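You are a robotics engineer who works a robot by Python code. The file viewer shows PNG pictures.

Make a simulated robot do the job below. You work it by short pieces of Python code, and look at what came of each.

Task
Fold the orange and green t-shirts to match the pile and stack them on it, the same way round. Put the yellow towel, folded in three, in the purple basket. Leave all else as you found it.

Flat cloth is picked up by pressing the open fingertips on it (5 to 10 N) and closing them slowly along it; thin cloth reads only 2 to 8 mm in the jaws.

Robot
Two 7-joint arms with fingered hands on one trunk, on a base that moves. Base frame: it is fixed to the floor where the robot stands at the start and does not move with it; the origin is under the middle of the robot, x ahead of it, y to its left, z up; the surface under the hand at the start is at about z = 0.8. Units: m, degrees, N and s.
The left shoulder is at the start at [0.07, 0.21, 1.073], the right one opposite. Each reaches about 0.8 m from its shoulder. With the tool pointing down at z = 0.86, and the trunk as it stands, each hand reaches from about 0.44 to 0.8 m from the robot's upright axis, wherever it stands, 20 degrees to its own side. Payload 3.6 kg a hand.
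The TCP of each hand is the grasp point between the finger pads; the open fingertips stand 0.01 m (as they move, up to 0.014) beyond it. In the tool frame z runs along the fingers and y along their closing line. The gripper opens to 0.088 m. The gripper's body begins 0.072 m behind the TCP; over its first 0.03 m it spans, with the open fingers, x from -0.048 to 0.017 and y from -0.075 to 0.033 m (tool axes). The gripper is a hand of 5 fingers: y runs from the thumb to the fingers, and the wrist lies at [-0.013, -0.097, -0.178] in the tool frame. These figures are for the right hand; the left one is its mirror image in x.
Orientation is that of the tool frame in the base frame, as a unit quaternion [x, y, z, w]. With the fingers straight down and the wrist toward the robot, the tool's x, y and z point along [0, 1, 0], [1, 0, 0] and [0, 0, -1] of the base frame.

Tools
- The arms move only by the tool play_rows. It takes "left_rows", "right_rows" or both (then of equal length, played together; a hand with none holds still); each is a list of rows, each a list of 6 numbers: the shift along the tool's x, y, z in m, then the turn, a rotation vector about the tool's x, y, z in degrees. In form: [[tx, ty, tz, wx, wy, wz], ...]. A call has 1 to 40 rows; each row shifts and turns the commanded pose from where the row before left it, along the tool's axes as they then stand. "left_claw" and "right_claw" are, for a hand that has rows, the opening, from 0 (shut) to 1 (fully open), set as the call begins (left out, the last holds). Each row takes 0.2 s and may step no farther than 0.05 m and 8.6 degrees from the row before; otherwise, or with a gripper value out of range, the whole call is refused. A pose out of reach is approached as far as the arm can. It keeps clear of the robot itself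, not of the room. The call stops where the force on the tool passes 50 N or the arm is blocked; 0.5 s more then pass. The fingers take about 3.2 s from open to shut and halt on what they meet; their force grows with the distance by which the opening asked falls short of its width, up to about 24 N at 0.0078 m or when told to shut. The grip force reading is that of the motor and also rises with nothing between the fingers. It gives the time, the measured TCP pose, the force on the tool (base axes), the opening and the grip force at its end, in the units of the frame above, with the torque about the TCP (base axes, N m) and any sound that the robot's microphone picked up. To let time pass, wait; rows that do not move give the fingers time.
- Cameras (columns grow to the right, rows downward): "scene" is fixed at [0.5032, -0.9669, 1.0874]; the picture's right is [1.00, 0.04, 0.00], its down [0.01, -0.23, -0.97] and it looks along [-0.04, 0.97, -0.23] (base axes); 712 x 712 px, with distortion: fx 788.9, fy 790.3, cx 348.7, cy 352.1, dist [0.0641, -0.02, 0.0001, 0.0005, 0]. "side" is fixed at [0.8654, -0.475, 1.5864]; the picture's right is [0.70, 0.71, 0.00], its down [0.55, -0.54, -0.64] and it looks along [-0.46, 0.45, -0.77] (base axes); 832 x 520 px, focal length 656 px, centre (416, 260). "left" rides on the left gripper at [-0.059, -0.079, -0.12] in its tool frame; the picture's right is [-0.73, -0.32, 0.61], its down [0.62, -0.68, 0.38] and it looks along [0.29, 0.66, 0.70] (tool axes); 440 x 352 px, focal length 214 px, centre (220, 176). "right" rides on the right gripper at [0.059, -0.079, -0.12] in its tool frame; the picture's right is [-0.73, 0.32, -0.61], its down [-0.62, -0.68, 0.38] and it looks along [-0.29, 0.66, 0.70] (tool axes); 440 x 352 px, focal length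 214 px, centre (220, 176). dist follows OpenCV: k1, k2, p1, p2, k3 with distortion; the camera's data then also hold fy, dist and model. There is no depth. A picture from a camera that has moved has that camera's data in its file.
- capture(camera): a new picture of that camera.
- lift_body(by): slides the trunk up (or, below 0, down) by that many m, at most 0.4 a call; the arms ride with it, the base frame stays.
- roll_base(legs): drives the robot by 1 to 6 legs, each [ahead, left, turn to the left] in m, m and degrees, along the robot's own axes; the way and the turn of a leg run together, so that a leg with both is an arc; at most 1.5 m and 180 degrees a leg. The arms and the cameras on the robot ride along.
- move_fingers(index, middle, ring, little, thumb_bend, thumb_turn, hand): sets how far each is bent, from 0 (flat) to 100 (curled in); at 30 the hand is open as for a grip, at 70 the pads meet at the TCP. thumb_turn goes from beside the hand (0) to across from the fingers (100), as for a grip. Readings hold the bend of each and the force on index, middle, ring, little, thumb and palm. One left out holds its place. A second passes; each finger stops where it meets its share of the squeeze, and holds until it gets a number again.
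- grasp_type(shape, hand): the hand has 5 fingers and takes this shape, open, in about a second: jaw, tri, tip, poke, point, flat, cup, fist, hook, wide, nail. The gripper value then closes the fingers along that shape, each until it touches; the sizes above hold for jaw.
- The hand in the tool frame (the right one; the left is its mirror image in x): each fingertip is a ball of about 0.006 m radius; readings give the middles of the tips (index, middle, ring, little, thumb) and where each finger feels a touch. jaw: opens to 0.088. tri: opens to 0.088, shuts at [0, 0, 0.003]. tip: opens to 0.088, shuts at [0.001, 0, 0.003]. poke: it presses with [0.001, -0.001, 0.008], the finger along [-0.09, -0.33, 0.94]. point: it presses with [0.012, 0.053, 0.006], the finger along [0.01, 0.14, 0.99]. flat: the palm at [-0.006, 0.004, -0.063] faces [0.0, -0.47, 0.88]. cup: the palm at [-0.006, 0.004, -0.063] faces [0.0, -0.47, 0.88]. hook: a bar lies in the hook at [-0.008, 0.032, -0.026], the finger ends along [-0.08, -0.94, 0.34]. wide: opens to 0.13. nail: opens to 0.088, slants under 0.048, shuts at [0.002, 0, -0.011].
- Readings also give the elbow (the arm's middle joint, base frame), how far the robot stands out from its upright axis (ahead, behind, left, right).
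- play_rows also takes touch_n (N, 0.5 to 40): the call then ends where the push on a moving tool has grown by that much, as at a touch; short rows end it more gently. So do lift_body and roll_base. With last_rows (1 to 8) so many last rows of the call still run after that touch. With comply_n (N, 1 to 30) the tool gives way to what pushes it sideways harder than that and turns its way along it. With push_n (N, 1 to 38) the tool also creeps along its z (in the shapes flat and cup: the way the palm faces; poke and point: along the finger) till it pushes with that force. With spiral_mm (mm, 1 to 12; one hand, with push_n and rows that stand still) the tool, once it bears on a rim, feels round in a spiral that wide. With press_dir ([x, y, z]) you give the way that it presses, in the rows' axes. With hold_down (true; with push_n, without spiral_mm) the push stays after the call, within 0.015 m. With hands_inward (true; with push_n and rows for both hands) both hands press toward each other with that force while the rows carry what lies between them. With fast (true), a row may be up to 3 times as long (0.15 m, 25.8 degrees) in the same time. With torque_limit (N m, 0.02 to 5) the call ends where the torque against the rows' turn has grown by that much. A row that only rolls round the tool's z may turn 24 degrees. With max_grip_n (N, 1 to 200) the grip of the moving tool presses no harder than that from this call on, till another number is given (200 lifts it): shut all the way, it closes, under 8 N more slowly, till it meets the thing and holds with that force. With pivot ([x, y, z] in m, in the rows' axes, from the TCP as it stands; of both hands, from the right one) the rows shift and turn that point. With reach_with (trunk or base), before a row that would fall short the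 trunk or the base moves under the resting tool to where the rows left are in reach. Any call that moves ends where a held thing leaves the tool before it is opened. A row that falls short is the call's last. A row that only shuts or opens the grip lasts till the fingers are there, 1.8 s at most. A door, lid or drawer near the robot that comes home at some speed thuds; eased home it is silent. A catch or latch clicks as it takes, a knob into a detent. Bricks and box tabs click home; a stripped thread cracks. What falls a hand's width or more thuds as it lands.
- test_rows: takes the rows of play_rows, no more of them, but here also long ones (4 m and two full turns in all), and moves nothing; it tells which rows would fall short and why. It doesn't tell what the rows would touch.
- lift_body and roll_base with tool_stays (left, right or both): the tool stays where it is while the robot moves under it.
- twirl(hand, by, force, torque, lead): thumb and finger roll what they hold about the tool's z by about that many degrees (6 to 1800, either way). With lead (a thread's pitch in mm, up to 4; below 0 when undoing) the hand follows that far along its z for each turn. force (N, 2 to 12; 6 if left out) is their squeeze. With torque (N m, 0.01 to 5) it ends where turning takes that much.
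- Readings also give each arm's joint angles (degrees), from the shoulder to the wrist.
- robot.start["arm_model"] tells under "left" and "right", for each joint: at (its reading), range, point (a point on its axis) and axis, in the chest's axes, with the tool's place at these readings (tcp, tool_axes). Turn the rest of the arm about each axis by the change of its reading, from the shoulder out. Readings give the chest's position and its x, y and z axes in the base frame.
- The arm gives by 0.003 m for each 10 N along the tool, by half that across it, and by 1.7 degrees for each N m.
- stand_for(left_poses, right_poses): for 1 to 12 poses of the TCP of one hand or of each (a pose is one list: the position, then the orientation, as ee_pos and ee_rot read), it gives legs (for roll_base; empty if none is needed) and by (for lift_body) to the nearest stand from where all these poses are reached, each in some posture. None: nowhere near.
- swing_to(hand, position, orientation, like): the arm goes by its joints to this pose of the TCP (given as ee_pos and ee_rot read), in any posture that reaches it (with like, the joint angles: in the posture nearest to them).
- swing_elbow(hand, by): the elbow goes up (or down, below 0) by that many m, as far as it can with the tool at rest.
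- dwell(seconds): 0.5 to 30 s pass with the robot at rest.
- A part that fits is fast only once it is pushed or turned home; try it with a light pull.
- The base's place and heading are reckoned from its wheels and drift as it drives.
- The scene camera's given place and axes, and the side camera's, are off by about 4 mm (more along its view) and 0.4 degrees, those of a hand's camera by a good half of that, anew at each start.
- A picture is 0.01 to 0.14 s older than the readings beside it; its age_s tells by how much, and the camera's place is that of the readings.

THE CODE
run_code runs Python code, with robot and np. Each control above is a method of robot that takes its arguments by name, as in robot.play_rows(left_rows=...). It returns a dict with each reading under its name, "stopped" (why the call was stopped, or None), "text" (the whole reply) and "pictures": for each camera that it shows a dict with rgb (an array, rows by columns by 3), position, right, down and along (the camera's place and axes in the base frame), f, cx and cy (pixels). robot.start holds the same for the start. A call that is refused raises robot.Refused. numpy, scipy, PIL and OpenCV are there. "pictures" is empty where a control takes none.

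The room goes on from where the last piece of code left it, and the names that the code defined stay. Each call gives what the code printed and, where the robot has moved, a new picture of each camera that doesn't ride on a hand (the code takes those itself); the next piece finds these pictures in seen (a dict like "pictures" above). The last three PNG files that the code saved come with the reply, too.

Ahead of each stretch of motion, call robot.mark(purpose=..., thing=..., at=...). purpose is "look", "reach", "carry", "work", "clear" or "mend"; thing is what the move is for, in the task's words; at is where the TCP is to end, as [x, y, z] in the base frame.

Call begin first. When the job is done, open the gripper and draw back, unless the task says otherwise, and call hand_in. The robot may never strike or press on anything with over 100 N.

Request:
begin()

```text
The code runs in /workdir/runs/start0.
t: 0.0
left_ee_pos: [0.4559, 0.1247, 0.9959]
left_ee_rot: [0.707, 0.707, 0.0, 0.0]
left_wrist_force: [0.0, 0.0, 0.0]
left_torque: [0.0, 0.0, 0.0]
left_opening: 0.0878
left_gripper_force: 0.0
left_shape: jaw
left_bend: [30.0, 30.0, 30.0, 30.0, 30.0, 97.0]
left_finger forces: [0.0, 0.0, 0.1, 0.1, 0.1, 0.1]
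left_fingertips: [[-0.0046, 0.0488, 0.0021], [0.0091, 0.05, 0.003], [0.0233, 0.0501, -0.0005], [0.0356, 0.0487, -0.0158], [-0.0001, -0.0497, 0.0014]]
left_joint angles: [136.1, 43.6, -120.2, 128.3, 80.0, -67.1, 85.0]
left_elbow: [0.247, 0.404, 1.236]
right_ee_pos: [0.4917, -0.2601, 1.0468]
right_ee_rot: [0.707, 0.707, 0.001, 0.001]
right_wrist_force: [0.0, 0.0, 0.0]
right_torque: [0.0, 0.0, 0.0]
right_opening: 0.0878
right_gripper_force: 0.0
right_shape: jaw
right_bend: [30.0, 30.0, 30.0, 30.0, 30.0, 97.0]
right_finger forces: [0.1, 0.1, 0.0, 0.1, 0.1, 0.1]
right_fingertips: [[0.0051, 0.049, 0.0017], [-0.0091, 0.0494, 0.0034], [-0.0235, 0.0501, 0.0002], [-0.0357, 0.0476, -0.0172], [-0.0008, -0.0496, 0.001]]
right_joint angles: [143.6, 61.6, -124.5, 116.8, 88.0, -69.0, 53.2]
right_elbow: [0.182, -0.469, 1.198]
trunk travel left (down, up): [-0.609, 0.331]
robot x, y, heading: [0.0002, 0.0003, -0.2]
stands out: [0.56, 0.27, 0.47, 0.55]
chest position: [0.0001, -0.0031, 1.0734]
chest axes: [[1.0, -0.0001, 0.0], [0.0001, 1.0, 0.0029], [0.0, -0.0029, 1.0]]
at 0 s; pictures: scene, side
```

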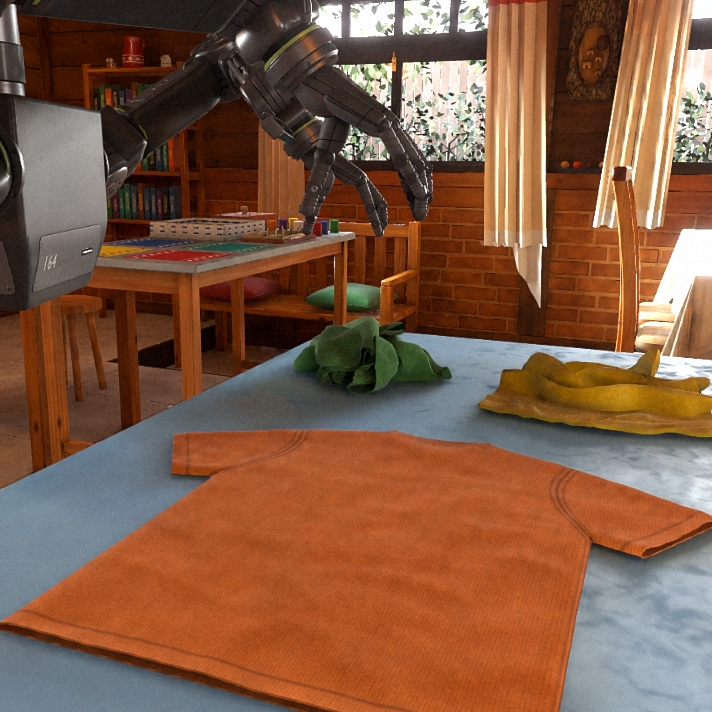

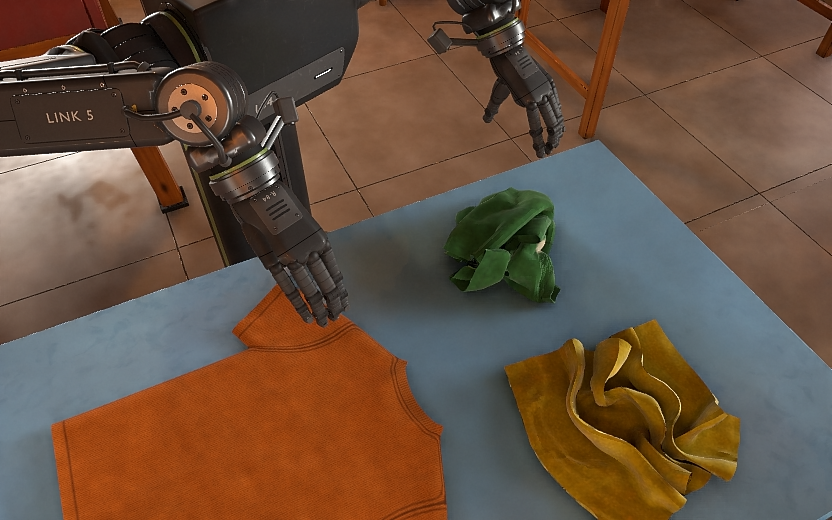

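```python
from PIL import Image
import json
print(robot.start.keys())
print({k:(v if k!='rgb' else v.shape) for k,v in robot.start['pictures']['side'].items()})
print({k:(v if k!='rgb' else v.shape) for k,v in robot.start['pictures']['scene'].items()})
print(robot.start['arm_model'])
for c in ['left','right']:
    r=robot.capture(camera=c)
    p=r['pictures'][c]
    print({k:(v if k!='rgb' else v.shape) for k,v in p.items()})
    Image.fromarray(p['rgb']).resize((880,704),Image.LANCZOS).save(f'{c}0.png')
```

```text
dict_keys(['stopped', 'text', 't', 'left_ee_pos', 'left_ee_rot', 'left_wrist_force', 'left_torque', 'left_opening', 'left_gripper_force', 'left_shape', 'left_bend', 'left_finger forces', 'left_fingertips', 'left_joint angles', 'left_elbow', 'right_ee_pos', 'right_ee_rot', 'right_wrist_force', 'right_torque', 'right_opening', 'right_gripper_force', 'right_shape', 'right_bend', 'right_finger forces', 'right_fingertips', 'right_joint angles', 'right_elbow', 'trunk travel left (down, up)', 'robot x, y, heading', 'stands out', 'chest position', 'chest axes', 'pictures', 'arm_model'])
{'position': array([ 0.8654, -0.475 ,  1.5864]), 'right': array([0.7003, 0.7139, 0.    ]), 'down': array([ 0.5487, -0.5382, -0.6397]), 'along': array([-0.4567,  0.4479, -0.7686]), 'f': 655.7, 'cx': 416.0, 'cy': 260.0, 'age_s': 0.025, 'rgb': (520, 832, 3)}
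{'position': array([ 0.5032, -0.9669,  1.0874]), 'right': array([0.9992, 0.0394, 0.    ]), 'down': array([ 0.0091, -0.2311, -0.9729]), 'along': array([-0.0383,  0.9721, -0.2313]), 'f': 788.9, 'cx': 348.7, 'cy': 352.1, 'fy': 790.3, 'dist': array([ 0.0641, -0.02  ,  0.0001,  0.0005,  0.    ]), 'model': 'radial', 'age_s': 0.026, 'rgb': (712, 712, 3)}
{'left': {'at': [136.07, 43.6, -120.22, 128.3, 79.98, -67.14, 85.05], 'range': [[-66.0, 170.0], [-23.0, 147.0], [-147.0, 147.0], [2.0, 144.0], [-164.0, 164.0], [-81.0, 81.0], [-172.0, 172.0]], 'point': [[0.07, 0.1455, -0.0006], [0.07, 0.2134, -0.0008], [0.1162, 0.277, 0.047], [0.2467, 0.4072, 0.161], [0.2999, 0.326, 0.1503], [0.3588, 0.144, 0.0993], [0.392, 0.1438, 0.0553]], 'axis': [[0.0, -1.0, 0.0029], [-0.7202, 0.002, 0.6937], [-0.5024, -0.6912, -0.5195], [0.3815, 0.362, -0.8505], [-0.2976, 0.9192, 0.2577], [-0.7954, -0.0895, -0.5995], [-0.6021, 0.0038, 0.7984]], 'slides': [False, False, False, False, False, False, False], 'tcp': [0.4558, 0.1306, -0.0785], 'tool_axes': [[-0.0002, 1.0, -0.0049], [1.0, 0.0002, 0.0004], [0.0004, -0.0049, -1.0]]}, 'right': {'at': [143.59, 61.59, -124.49, 116.82, 87.97, -68.96, 53.17], 'range': [[-66.0, 170.0], [-23.0, 147.0], [-147.0, 147.0], [2.0, 144.0], [-164.0, 164.0], [-81.0, 81.0], [-172.0, 172.0]], 'point': [[0.07, -0.1393, 0.0002], [0.07, -0.2072, 0.0004], [0.096, -0.288, 0.0359], [0.1824, -0.4652, 0.1258], [0.2632, -0.4133, 0.1433], [0.3945, -0.2654, 0.1524], [0.4277, -0.2657, 0.1085]], 'axis': [[0.0, -1.0, 0.0029], [0.8048, -0.0017, -0.5936], [0.2824, -0.8785, 0.3854], [-0.3678, 0.2719, 0.8893], [0.6633, 0.747, 0.0459], [0.6384, -0.5967, 0.4863], [0.6027, -0.0055, -0.798]], 'slides': [False, False, False, False, False, False, False], 'tcp': [0.4916, -0.254, -0.0254], 'tool_axes': [[0.0006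, 1.0, -0.0064], [1.0, -0.0006, 0.0011], [0.0011, -0.0064, -1.0]]}}
{'position': array([0.3777, 0.0654, 1.116 ]), 'right': array([-0.3227, -0.7251, -0.6084]), 'down': array([-0.6803,  0.6246, -0.3836]), 'along': array([ 0.6581,  0.2901, -0.6948]), 'f': 214.0, 'cx': 220.0, 'cy': 176.0, 'age_s': 0.025, 'rgb': (352, 440, 3)}
{'position': array([ 0.4123, -0.2009,  1.1662]), 'right': array([ 0.3205, -0.7262,  0.6081]), 'down': array([-0.6816, -0.6227, -0.3844]), 'along': array([ 0.6578, -0.2913, -0.6945]), 'f': 214.0, 'cx': 220.0, 'cy': 176.0, 'age_s': 0.035, 'rgb': (352, 440, 3)}
at 0 s; pictures: left0.png, right0.png
```

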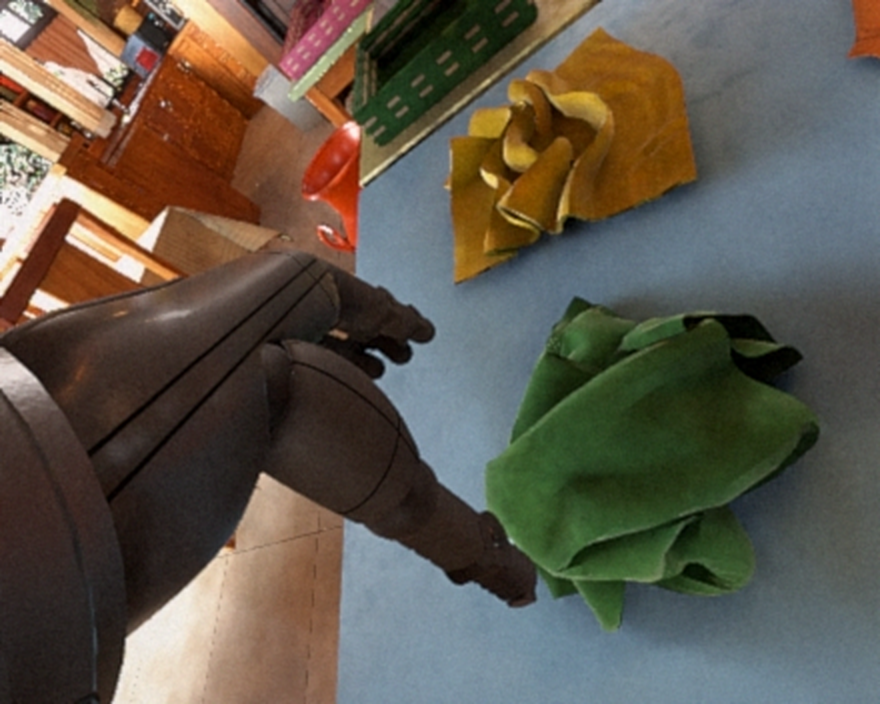

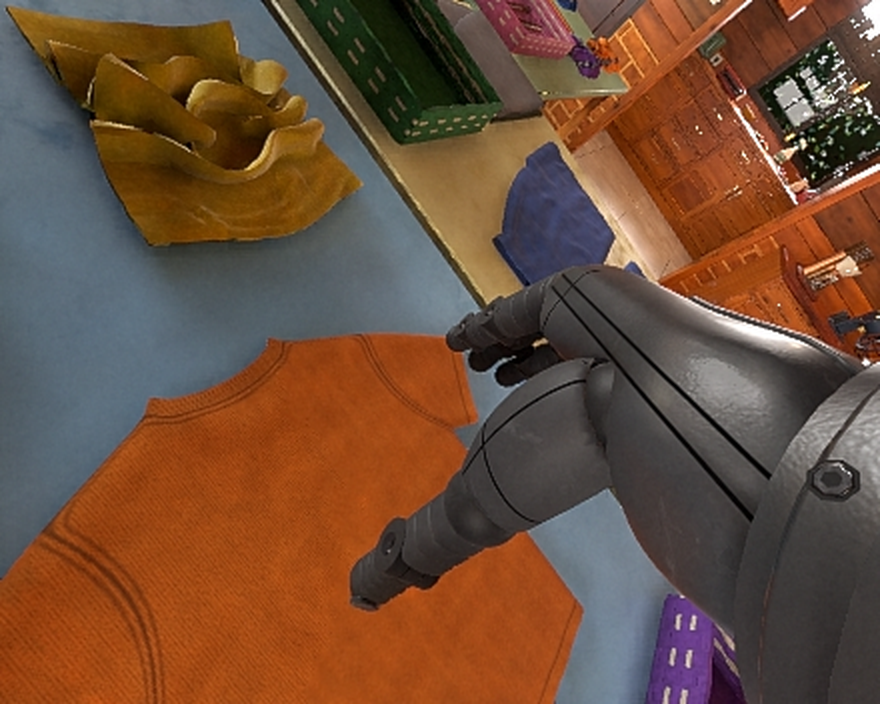

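```python
import cv2
from scipy.spatial.transform import Rotation as Rot
def proj(p,P):
    P=np.asarray(P,float); d=P-p['position']
    x=d@p['right'];y=d@p['down'];z=d@p['along']
    xn=x/z;yn=y/z
    if 'dist' in p and p.get('dist') is not None:
        k1,k2,p1,p2,k3=p['dist']; r2=xn*xn+yn*yn; rad=1+k1*r2+k2*r2*r2+k3*r2**3
        xn,yn=xn*rad+2*p1*xn*yn+p2*(r2+2*xn*xn), yn*rad+p1*(r2+2*yn*yn)+2*p2*xn*yn
        z=np.where(r2>1.2,-1,z)
    return np.stack([p['cx']+p['f']*xn,p['cy']+p.get('fy',p['f'])*yn],-1),z
def ray(p,u,v):
    if 'dist' in p and p.get('dist') is not None:
        K=np.array([[p['f'],0,p['cx']],[0,p.get('fy',p['f']),p['cy']],[0,0,1]])
        xn,yn=cv2.undistortPoints(np.array([[[u,v]]],float),K,np.array(p['dist']))[0,0]
    else:
        xn=(u-p['cx'])/p['f'];yn=(v-p['cy'])/p['f']
    d=xn*p['right']+yn*p['down']+p['along']
    return d/np.linalg.norm(d)
def hit(p,u,v,z=0.8):
    d=ray(p,u,v); t=(z-p['position'][2])/d[2]
    return p['position']+t*d
def tri(obs):
    A=np.zeros((3,3));b=np.zeros(3)
    for p,u,v in obs:
        d=ray(p,u,v);M=np.eye(3)-np.outer(d,d);A+=M;b+=M@p['position']
    X=np.linalg.solve(A,b)
    return X,[float(np.linalg.norm(np.cross(X-p['position'],ray(p,u,v)))) for p,u,v in obs]
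def top(p,xr=(0.2,1.2),yr=(-0.9,0.5),z=0.8,res=0.0015,grid=0.1,name=None):
    # picture: up = +x, left = +y
    xs=np.arange(xr[1],xr[0],-res);ys=np.arange(yr[1],yr[0],-res)
    X,Y=np.meshgrid(xs,ys,indexing='ij')
    uv,zz=proj(p,np.stack([X,Y,np.full_like(X,z)],-1))
    uv[zz<=0.01]=-100
    im=cv2.remap(p['rgb'],uv[...,0].astype(np.float32),uv[...,1].astype(np.float32),cv2.INTER_CUBIC)
    im=np.ascontiguousarray(im)
    if grid:
        ov=im.copy()
        for x in np.arange(np.ceil(xr[0]/grid-1e-6)*grid,xr[1]+1e-6,grid):
            r=int(round((xr[1]-x)/res));cv2.line(ov,(0,r),(im.shape[1],r),(255,255,255),1)
        for y in np.arange(np.ceil(yr[0]/grid-1e-6)*grid,yr[1]+1e-6,grid):
            c=int(round((yr[1]-y)/res));cv2.line(ov,(c,0),(c,im.shape[0]),(255,255,255),1)
        im=cv2.addWeighted(ov,0.3,im,0.7,0)
        for x in np.arange(np.ceil(xr[0]/grid-1e-6)*grid,xr[1]+1e-6,grid):
            r=int(round((xr[1]-x)/res));cv2.putText(im,f'{x:.2f}',(2,r-2),0,0.4,(255,255,0),1)
        for y in np.arange(np.ceil(yr[0]/grid-1e-6)*grid,yr[1]+1e-6,grid):
            c=int(round((yr[1]-y)/res));cv2.putText(im,f'{y:.2f}',(c+2,12),0,0.4,(255,255,0),1)
    if name: Image.fromarray(im).save(name)
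    return im
def cap(c): return robot.capture(camera=c)['pictures'][c]
def big(p,name,s=2,box=None):
    im=Image.fromarray(p['rgb'])
    if box: im=im.crop(box)
    im.resize((int(im.width*s),int(im.height*s)),Image.LANCZOS).save(name)
S0=robot.start['pictures']['side'];C0=robot.start['pictures']['scene']
L0=cap('left');R0=cap('right')
top(S0,name='t_side.png');top(R0,xr=(0.2,1.6),yr=(-1.2,0.5),res=0.002,name='t_r.png');top(C0,name='t_sc.png')
print(tri([(S0,52,425),(C0,0,625)]))
print(tri([(S0,233,331),(C0,172,474)]))
print(tri([(S0,405,361),(C0,396,431),(R0,149/2,399/2)]))
print(tri([(S0,442,427),(C0,490,444),(R0,270/2,339/2)]))
```

```text
(array([ 0.27788855, -0.54456861,  0.81619643]), [0.0011181871392681659, 0.0011181871392682053])
(array([ 0.31700373, -0.29909924,  0.81284084]), [0.0009441269529196055, 0.0009441269529197383])
(array([ 0.52311172, -0.15956895,  0.81018876]), [0.0013115113191302663, 0.0015856995948173688, 0.002079861694360258])
(array([ 0.62213122, -0.19324558,  0.80905195]), [0.0023104405269313787, 0.004418143679282366, 0.003072250716669796])
at 0 s; pictures: t_side.png, t_r.png, t_sc.png
```

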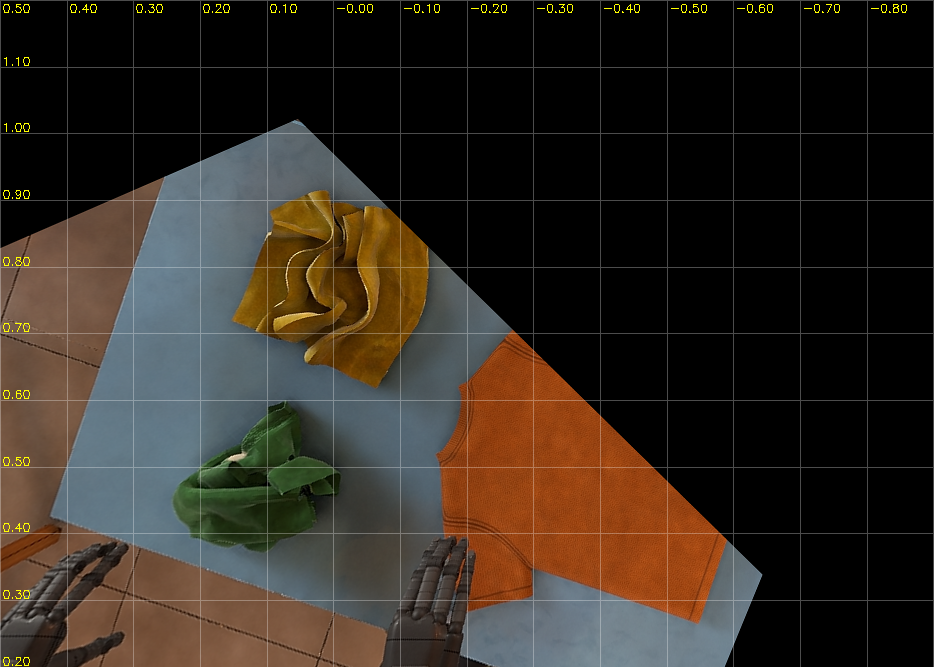

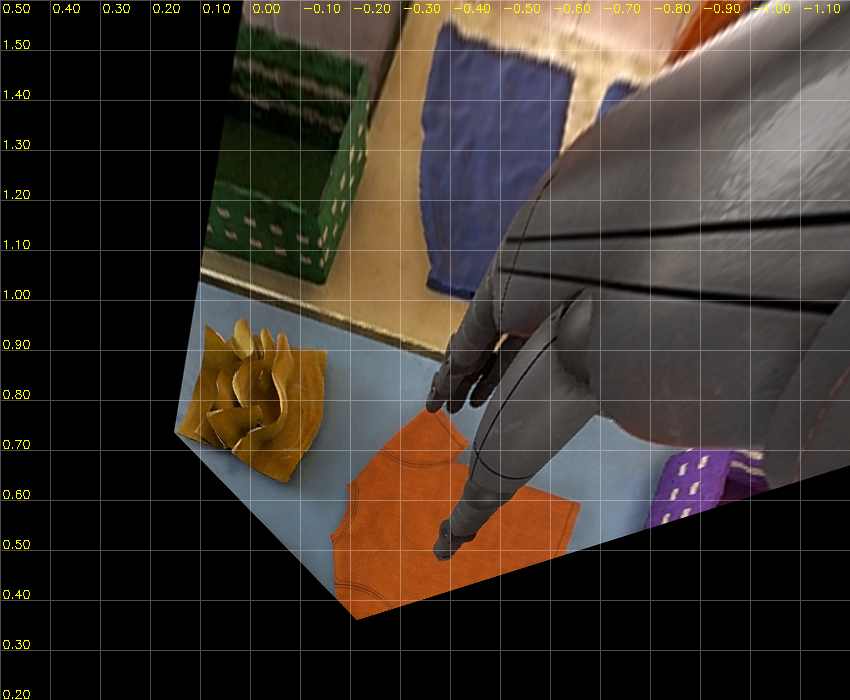

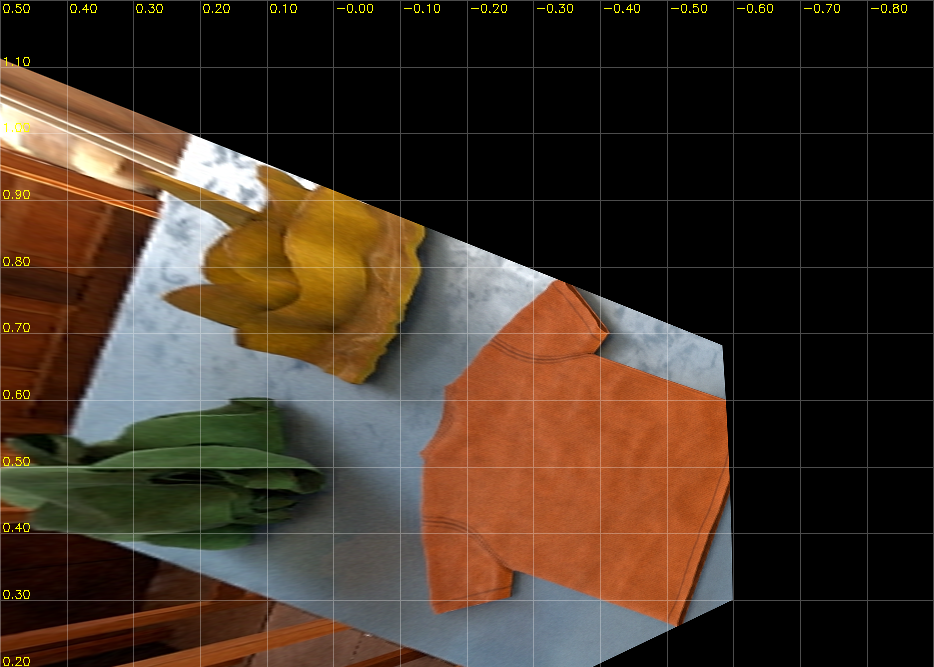

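```python
from scipy.spatial.transform import Slerp
RD=Rot.from_matrix(np.array([[0,1,0],[1,0,0],[0,0,-1]],float).T)
def ori(yaw=0,pitch=0,roll=0):
    # yaw about base z; pitch>0: fingers lean forward (away from wrist side); roll>0: fingers lean to the hand's left
    return Rot.from_euler('z',yaw,degrees=True)*Rot.from_euler('y',-pitch,degrees=True)*Rot.from_euler('x',roll,degrees=True)*RD
last=robot.start
def pose(h,r=None):
    r=r or last
    return np.array(r[h+'_ee_pos'],float),Rot.from_quat(r[h+'_ee_rot'])
def to_rows(start,poses):
    p,R=start;rows=[]
    for p1,R1 in poses:
        rows.append([float(v) for v in list(R.inv().apply(np.array(p1)-p))+list((R.inv()*R1).as_rotvec(degrees=True))])
        p,R=np.array(p1,float),R1
    return rows
def nsteps(a,b,step=0.045,ang=8):
    return max(1,int(np.ceil(max(np.linalg.norm(np.array(b[0])-a[0])/step,np.degrees((a[1].inv()*b[1]).magnitude())/ang))))
def interp(a,b,n):
    sl=Slerp([0,1],Rot.concatenate([a[1],b[1]]))
    return [(np.array(a[0])+(np.array(b[0])-np.array(a[0]))*t,sl(t)) for t in np.arange(1,n+1)/n]
def plan(wps,step=0.045,ang=8):
    # wps: dict hand->list of (pos,Rot); the hands pass their waypoints together
    hs=list(wps);cur={h:pose(h) for h in hs};out={h:[] for h in hs}
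    for i in range(len(wps[hs[0]])):
        n=max(nsteps(cur[h],wps[h][i],step,ang) for h in hs)
        for h in hs:
            out[h]+=interp(cur[h],wps[h][i],n);cur[h]=(np.array(wps[h][i][0],float),wps[h][i][1])
    return {h+'_rows':to_rows(pose(h),out[h]) for h in hs}
def show(r=None,hs=('left','right')):
    r=r or last
    print('t',r['t'],'stopped',r['stopped'],'base',r.get('robot x, y, heading'),'chest',r.get('chest position'))
    for h in hs:
        print(' ',h,np.round(r[h+'_ee_pos'],4),'F',r[h+'_wrist_force'],'open',r[h+'_opening'],'g',r[h+'_gripper_force'],'ff',r[h+'_finger forces'],'q',r[h+'_joint angles'],'el',r[h+'_elbow'])
def upd(r):
    global last
    last=r;return r
def go(wps,step=0.045,ang=8,**kw):
    rows=plan(wps,step,ang)
    r=upd(robot.play_rows(**rows,**kw));show(r,tuple(wps))
    return r
def test(wps,step=0.045,ang=8):
    r=robot.test_rows(**plan(wps,step,ang));print(r['text']);return r
r=test({'right':[([0.46,-0.40,1.22],ori(-55,10))]})
```

```text
right hand would fall short: row 5, 6, 7 (row 5: joint 1, 6 at its end (1 is at the shoulder); short by 0.031 m and 8.0 degrees; another posture of the arm reaches the last pose; with reach_with the robot looks for a place from which the rows are in reach)
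right fingertips at the last pose, as now bent (base frame): [[0.492, -0.436, 1.227], [0.481, -0.445, 1.226], [0.469, -0.452, 1.229], [0.456, -0.456, 1.245], [0.432, -0.358, 1.211]]
at 0 s; pictures: scene, side
```

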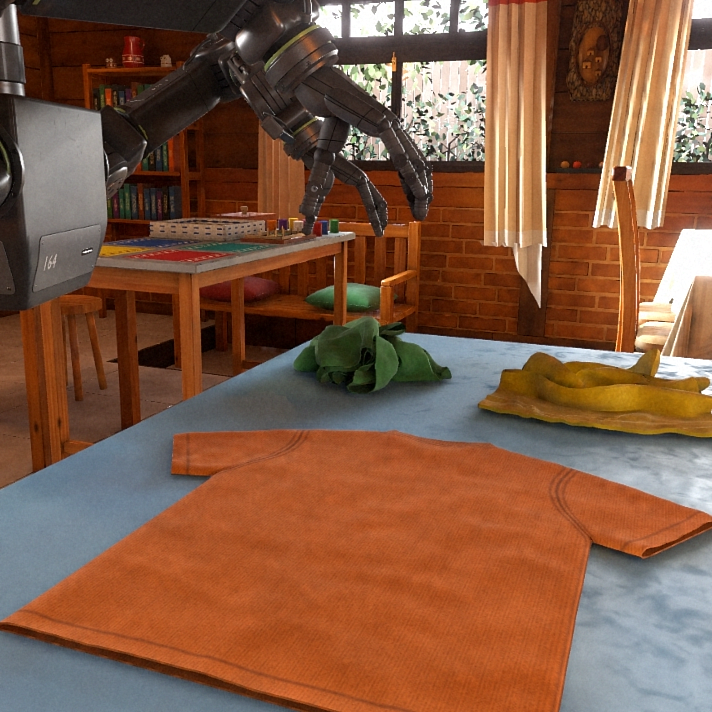

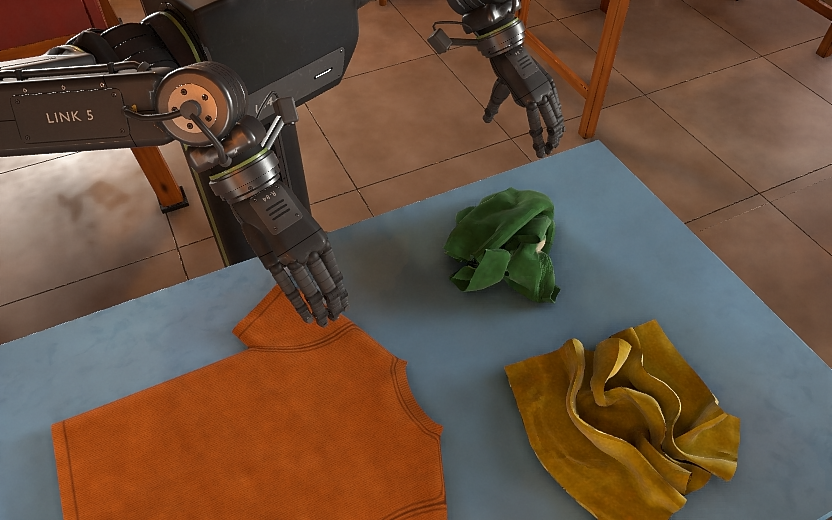

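```python
AM=robot.start['arm_model']
def fk(h,q,full=False):
    m=AM[h];T=np.eye(4);pts=[];axs=[]
    for i in range(7):
        a=np.array(m['axis'][i]);a=a/np.linalg.norm(a);p=np.array(m['point'][i])
        pts.append(T[:3,:3]@p+T[:3,3]);axs.append(T[:3,:3]@a)
        Ri=Rot.from_rotvec(a*np.radians(q[i]-m['at'][i])).as_matrix()
        Ti=np.eye(4);Ti[:3,:3]=Ri;Ti[:3,3]=p-Ri@p;T=T@Ti
    P=T[:3,:3]@np.array(m['tcp'])+T[:3,3];R=T[:3,:3]@np.array(m['tool_axes']).T
    return (P,R,np.array(pts),np.array(axs)) if full else (P,R)
def ik(h,P,R,q0,it=80,margin=3):
    rg=np.array(AM[h]['range']);q=np.array(q0,float);mid=rg.mean(1);hw=(rg[:,1]-rg[:,0])/2
    for k in range(it):
        p,Rm,pts,axs=fk(h,q,True)
        e=np.r_[P-p,0.3*Rot.from_matrix(R@Rm.T).as_rotvec()]
        J=np.r_[np.cross(axs,p-pts).T,0.3*axs.T]
        Jp=J.T@np.linalg.inv(J@J.T+1e-4*np.eye(6))
        g=-((q-mid)/hw)**5*0.15*(k<it-15)
        dq=Jp@e+(np.eye(7)-Jp@J)@g
        dq*=min(1,0.3/ (np.abs(dq).max()+1e-9))
        q=np.clip(q+np.degrees(dq),rg[:,0]+margin,rg[:,1]-margin)
    p,Rm=fk(h,q)
    return q,np.linalg.norm(P-p)+0.3*Rot.from_matrix(R@Rm.T).magnitude()
def reach(h,pos,R,base=(0,0,0),cz=1.073,q0=None):
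    Rb=Rot.from_euler('z',base[2],degrees=True)
    P=Rb.inv().apply(np.array(pos)-[base[0],base[1],cz])
    return ik(h,P,(Rb.inv()*R).as_matrix(),q0 if q0 is not None else AM[h]['at'])
for cz in [1.073,1.2,1.3,1.4]:
  for yaw in [0,45,90]:
    print('cz',cz,'yaw',yaw)
    for x in [0.9,0.8,0.7,0.6,0.5,0.4,0.3]:
        print('  ',x,''.join('#' if reach('right',[x,y,0.81],ori(yaw),cz=cz)[1]<0.003 else '.' for y in np.arange(0.3,-0.71,-0.1)))
```

```text
cz 1.073 yaw 0
   0.9 ...........
   0.8 ...........
   0.7 ...#####...
   0.6 ..########.
   0.5 .#########.
   0.4 ..###.#####
   0.3 ..#....####
cz 1.073 yaw 45
   0.9 ...........
   0.8 ...........
   0.7 ...####....
   0.6 .#######...
   0.5 .########..
   0.4 .#########.
   0.3 .##...####.
cz 1.073 yaw 90
   0.9 ...........
   0.8 ...........
   0.7 ...........
   0.6 ..####.....
   0.5 .######....
   0.4 ########...
   0.3 ########...
cz 1.2 yaw 0
   0.9 ...........
   0.8 ...........
   0.7 ....###....
   0.6 ..#######..
   0.5 .#########.
   0.4 ..#..######
   0.3 ......#####
cz 1.2 yaw 45
   0.9 ...........
   0.8 ...........
   0.7 ...........
   0.6 ..######...
   0.5 .########..
   0.4 .#########.
   0.3 .########..
cz 1.2 yaw 90
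   0.9 ...........
   0.8 ...........
   0.7 ...........
   0.6 ...###.....
   0.5 .#######...
   0.4 .##.####...
   0.3 #########..
cz 1.3 yaw 0
   0.9 ...........
   0.8 ...........
   0.7 ...........
   0.6 ...#####...
   0.5 ..#######..
   0.4 .#.#######.
   0.3 ...#####.#.
cz 1.3 yaw 45
   0.9 ...........
   0.8 ...........
   0.7 ...........
   0.6 ...####....
   0.5 .#######...
   0.4 .########..
   0.3 .#######...
cz 1.3 yaw 90
   0.9 ...........
   0.8 ...........
   0.7 ...........
   0.6 ...........
   0.5 ..#####....
   0.4 .#######...
   0.3 .####.###..
cz 1.4 yaw 0
   0.9 ...........
   0.8 ...........
   0.7 ...........
   0.6 .....#.....
   0.5 ...#####...
   0.4 ..######...
   0.3 ..######.#.
cz 1.4 yaw 45
   0.9 ...........
   0.8 ...........
   0.7 ...........
   0.6 ...........
   0.5 ..#####....
   0.4 .#######...
   0.3 .#######...
cz 1.4 yaw 90
   0.9 ...........
   0.8 ...........
   0.7 ...........
   0.6 ...........
   0.5 ...........
   0.4 ..#####....
   0.3 ..######...
at 0 s; pictures: none, as the robot has not moved
```

```python
robot.mark(purpose='look',thing='the pile and the purple basket',at=[0.52,-0.40,1.2])
r=robot.test_rows(**plan({'right':[([0.52,-0.40,1.08],ori(-55,12))]}));print(r['text'])
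if 'fall short' not in r['text'].split('\n')[0] or 'no' in r['text'].split('\n')[0][:30]:
    upd(robot.lift_body(by=0.12));show()
    go({'right':[([0.52,-0.40,1.2],ori(-55,12))]})
    R1=cap('right');L1=cap('left');big(R1,'r.png');big(L1,'l.png')
    top(R1,xr=(-0.2,1.6),yr=(-1.7,0.1),res=0.002,name='t_r.png',z=0.805)
```

```text
right hand would fall short: row 8 (row 8: joint 3, 6 at its end (1 is at the shoulder); short by 0.018 m and 7.0 degrees; another posture of the arm reaches the last pose; with reach_with the robot looks for a place from which the rows are in reach)
right fingertips at the last pose, as now bent (base frame): [[0.552, -0.436, 1.088], [0.541, -0.445, 1.088], [0.529, -0.452, 1.091], [0.515, -0.455, 1.106], [0.492, -0.359, 1.069]]
at 0 s; pictures: scene, side
```

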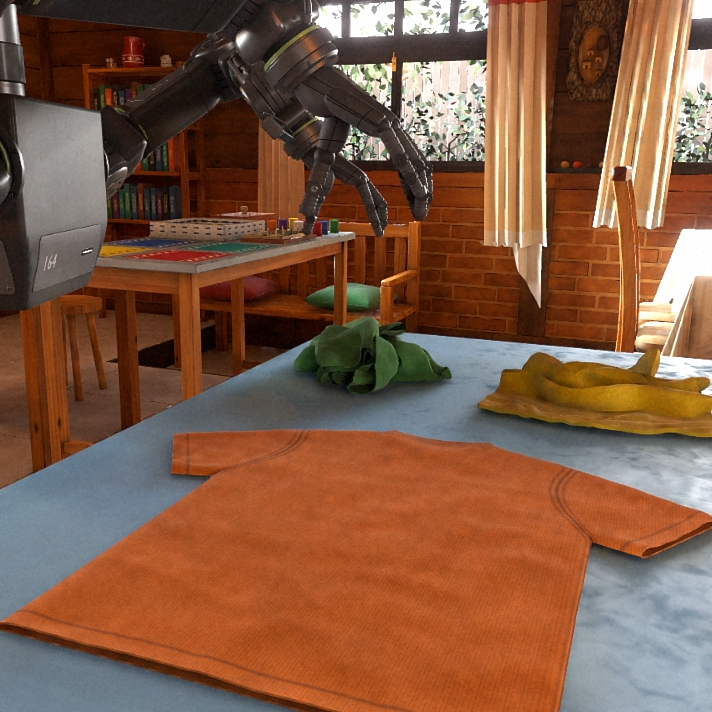

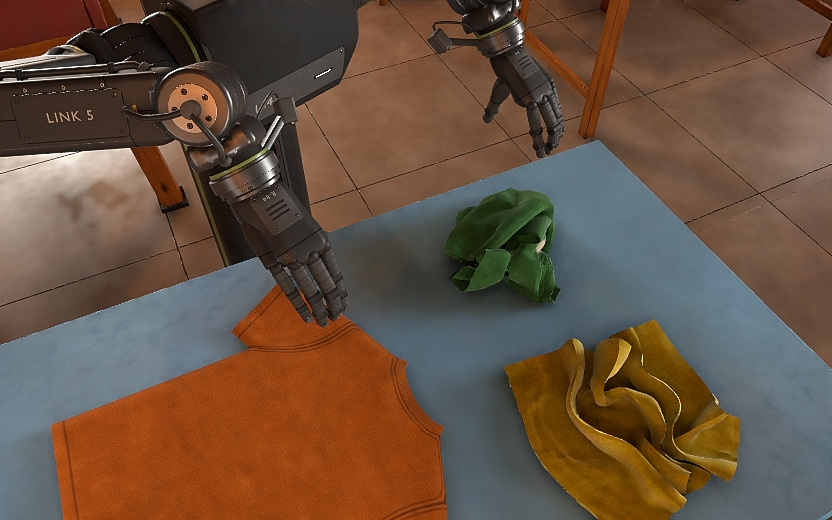

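```python
def ok(wps,step=0.045,ang=8):
    r=robot.test_rows(**plan(wps,step,ang));t=r['text']
    bad=[l for l in t.split('\n') if 'would fall short' in l]
    if bad: print('\n'.join(bad))
    return not bad
w={'right':[([0.50,-0.48,1.07],ori(-48,14))]}
if ok(w):
    robot.mark(purpose='look',thing='the pile and the purple basket',at=[0.50,-0.48,1.19])
    upd(robot.lift_body(by=0.12));show()
    go({'right':[([0.50,-0.48,1.19],ori(-48,14))]})
    R1=cap('right');L1=cap('left');big(R1,'r.png');big(L1,'l.png')
    top(R1,xr=(-0.2,1.6),yr=(-1.7,0.1),res=0.002,name='t_r.png',z=0.805)
```

```text
right hand would fall short: row 7 (row 7: joint 3, 6 at its end (1 is at the shoulder); short by 0.028 m and 6.0 degrees; another posture of the arm reaches the last pose; with reach_with the robot looks for a place from which the rows are in reach)
at 0 s; pictures: scene, side
```

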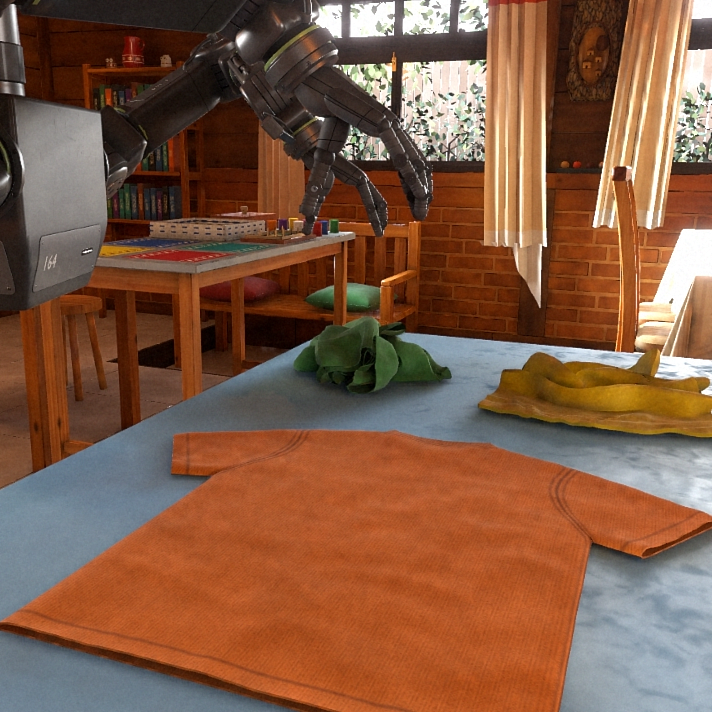

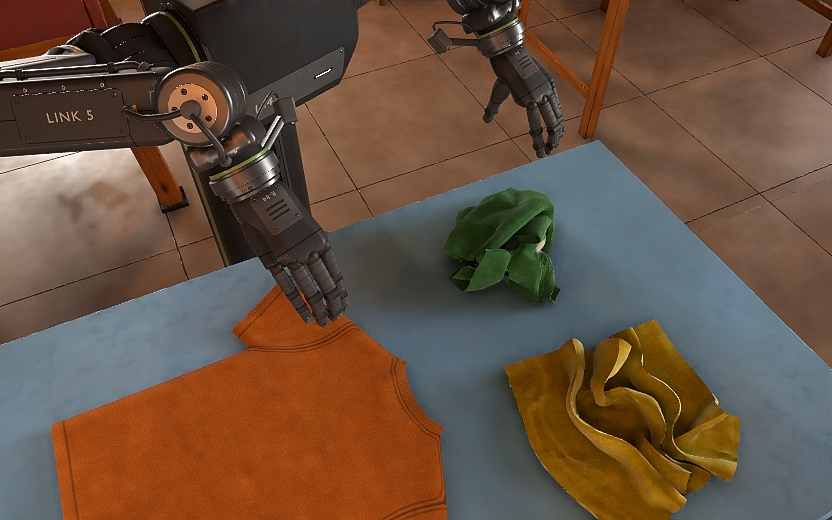

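```python
for uv in [(0,345),(598,140),(832,372),(400,207)]:
    print(uv,hit(S0,*uv,0.805))
print(tri([(S0,598,140),(C0,325,332)]))
big(S0,'s1.png',3,(0,130,300,400))
big(S0,'s2.png',4,(420,160,620,320))
big(S0,'s3.png',4,(490,300,760,520))
```

```text
(0, 345) [ 0.10387563 -0.543633    0.805     ]
(598, 140) [0.4303554  0.41796498 0.805     ]
(832, 372) [0.93778321 0.24500658 0.805     ]
(400, 207) [0.30063779 0.04163173 0.805     ]
(array([0.41034464, 0.44639705, 0.78446112]), [0.007513856591192157, 0.007513856591192279])
at 0 s; pictures: s1.png, s2.png, s3.png
```

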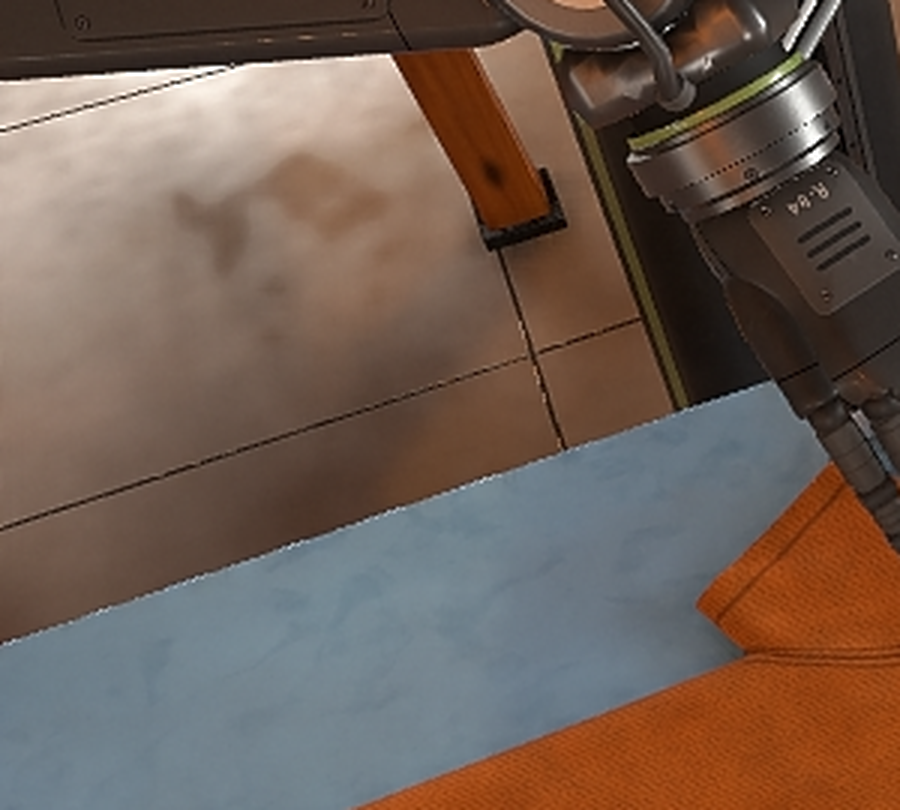

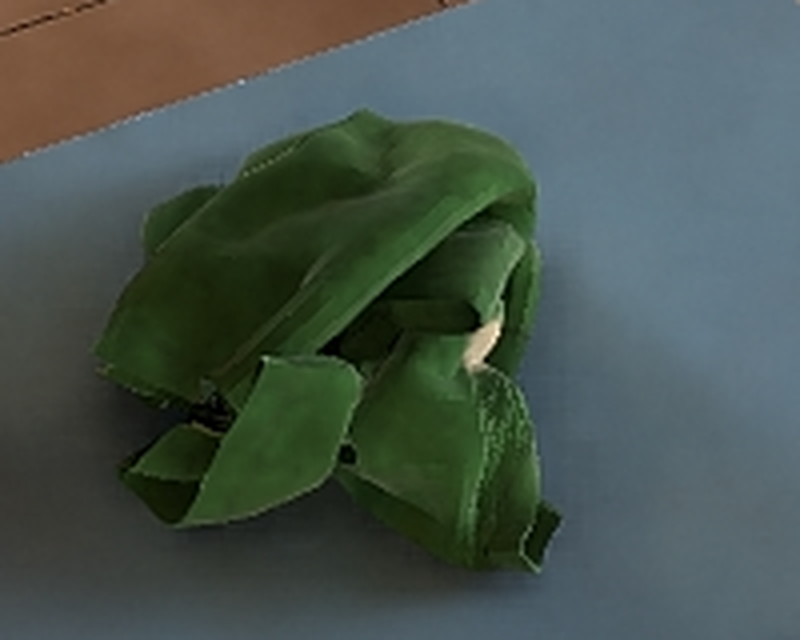

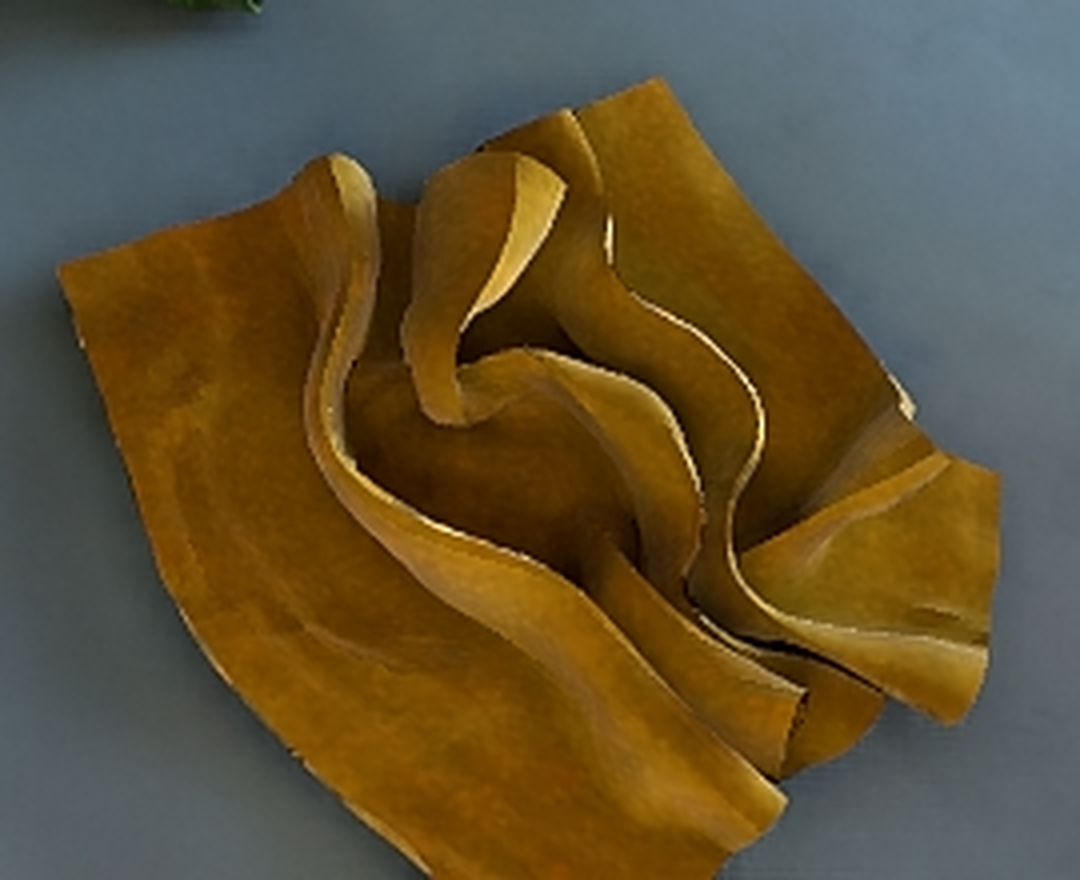

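```python
TH=-18.75;RT=Rot.from_euler('z',TH,degrees=True);ZT=0.805
def B(u,v,z=ZT): return RT.apply([u,v,z])
def T(P): return RT.inv().apply(P)
def O(yaw=0,pitch=0,roll=0): return ori(yaw+TH,pitch,roll)
def inT(p):
    q=dict(p)
    for k in ['position','right','down','along']: q[k]=T(p[k])
    return q
def ttop(p,ur=(0.2,1.1),vr=(-0.8,0.6),z=ZT+0.003,res=0.0015,grid=0.1,name=None): return top(inT(p),ur,vr,z,res,grid,name)
def hT(p,u,v,z=ZT+0.003): return np.round(T(hit(p,u,v,z)),4)
def basepose():
    x,y,h=last['robot x, y, heading'];t=T([x,y,0]);return np.array([t[0],t[1],h-TH])
def leg_to(u,v,h=0):
    b=basepose();d=Rot.from_euler('z',-b[2],degrees=True).apply([u-b[0],v-b[1],0]);th=np.radians(h-b[2])
    d=Rot.from_euler('z',-th/2).apply(d)/np.sinc(th/2/np.pi)
    return [float(d[0]),float(d[1]),float(h-b[2])]
print(leg_to(0,-0.22))
robot.mark(purpose='look',thing='the pile and the purple basket',at=[0.33,-0.68,1.19])
upd(robot.lift_body(by=0.12));show()
upd(robot.roll_base(legs=[leg_to(0,-0.22)]));show();print(basepose())
R1=cap('right');L1=cap('left');big(R1,'r.png');big(L1,'l.png')
ttop(R1,(0.0,1.7),(-1.6,0.2),res=0.002,name='t_r.png')
```

```text
[-0.03576197759033069, -0.21840521273085237, -18.55]
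t 2.0 stopped None base [0.0002, 0.0003, -0.2] chest [0.0, -0.0034, 1.1929]
  left [0.4558 0.1246 1.1149] F [-0.4, -0.7, -0.3] open 0.0878 g 0.0 ff [0.1, 0.0, 0.0, 0.0, 0.0, 0.0] q [136.0, 43.6, -120.2, 128.3, 79.9, -67.2, 85.1] el [0.247, 0.404, 1.355]
  right [ 0.4915 -0.2602  1.1656] F [0.1, 0.1, -0.5] open 0.0878 g 0.1 ff [0.1, 0.1, 0.0, 0.0, 0.1, 0.0] q [143.8, 61.5, -124.8, 116.9, 88.0, -68.8, 53.3] el [0.182, -0.469, 1.3181]
t 4.5 stopped None base [-0.0646, -0.1994, -18.3] chest [-0.065, -0.2014, 1.1925]
  left [ 0.4058 -0.2239  1.1145] F [-0.3, -0.5, -0.3] open 0.0878 g 0.0 ff [0.0, 0.1, 0.1, 0.0, 0.0, 0.1] q [136.2, 43.2, -120.0, 128.4, 80.1, -67.4, 85.4] el [0.293, 0.104, 1.356]
  right [ 0.3196 -0.6006  1.1662] F [-0.2, -0.2, -0.1] open 0.0878 g 0.0 ff [0.0, 0.1, 0.1, 0.0, 0.0, 0.1] q [144.1, 62.1, -124.8, 117.0, 88.1, -69.0, 52.9] el [-0.044, -0.704, 1.316]
[ 0.00292334 -0.20958286  0.45      ]
at 4 s; pictures: scene, side, r.png, l.png, t_r.png
```

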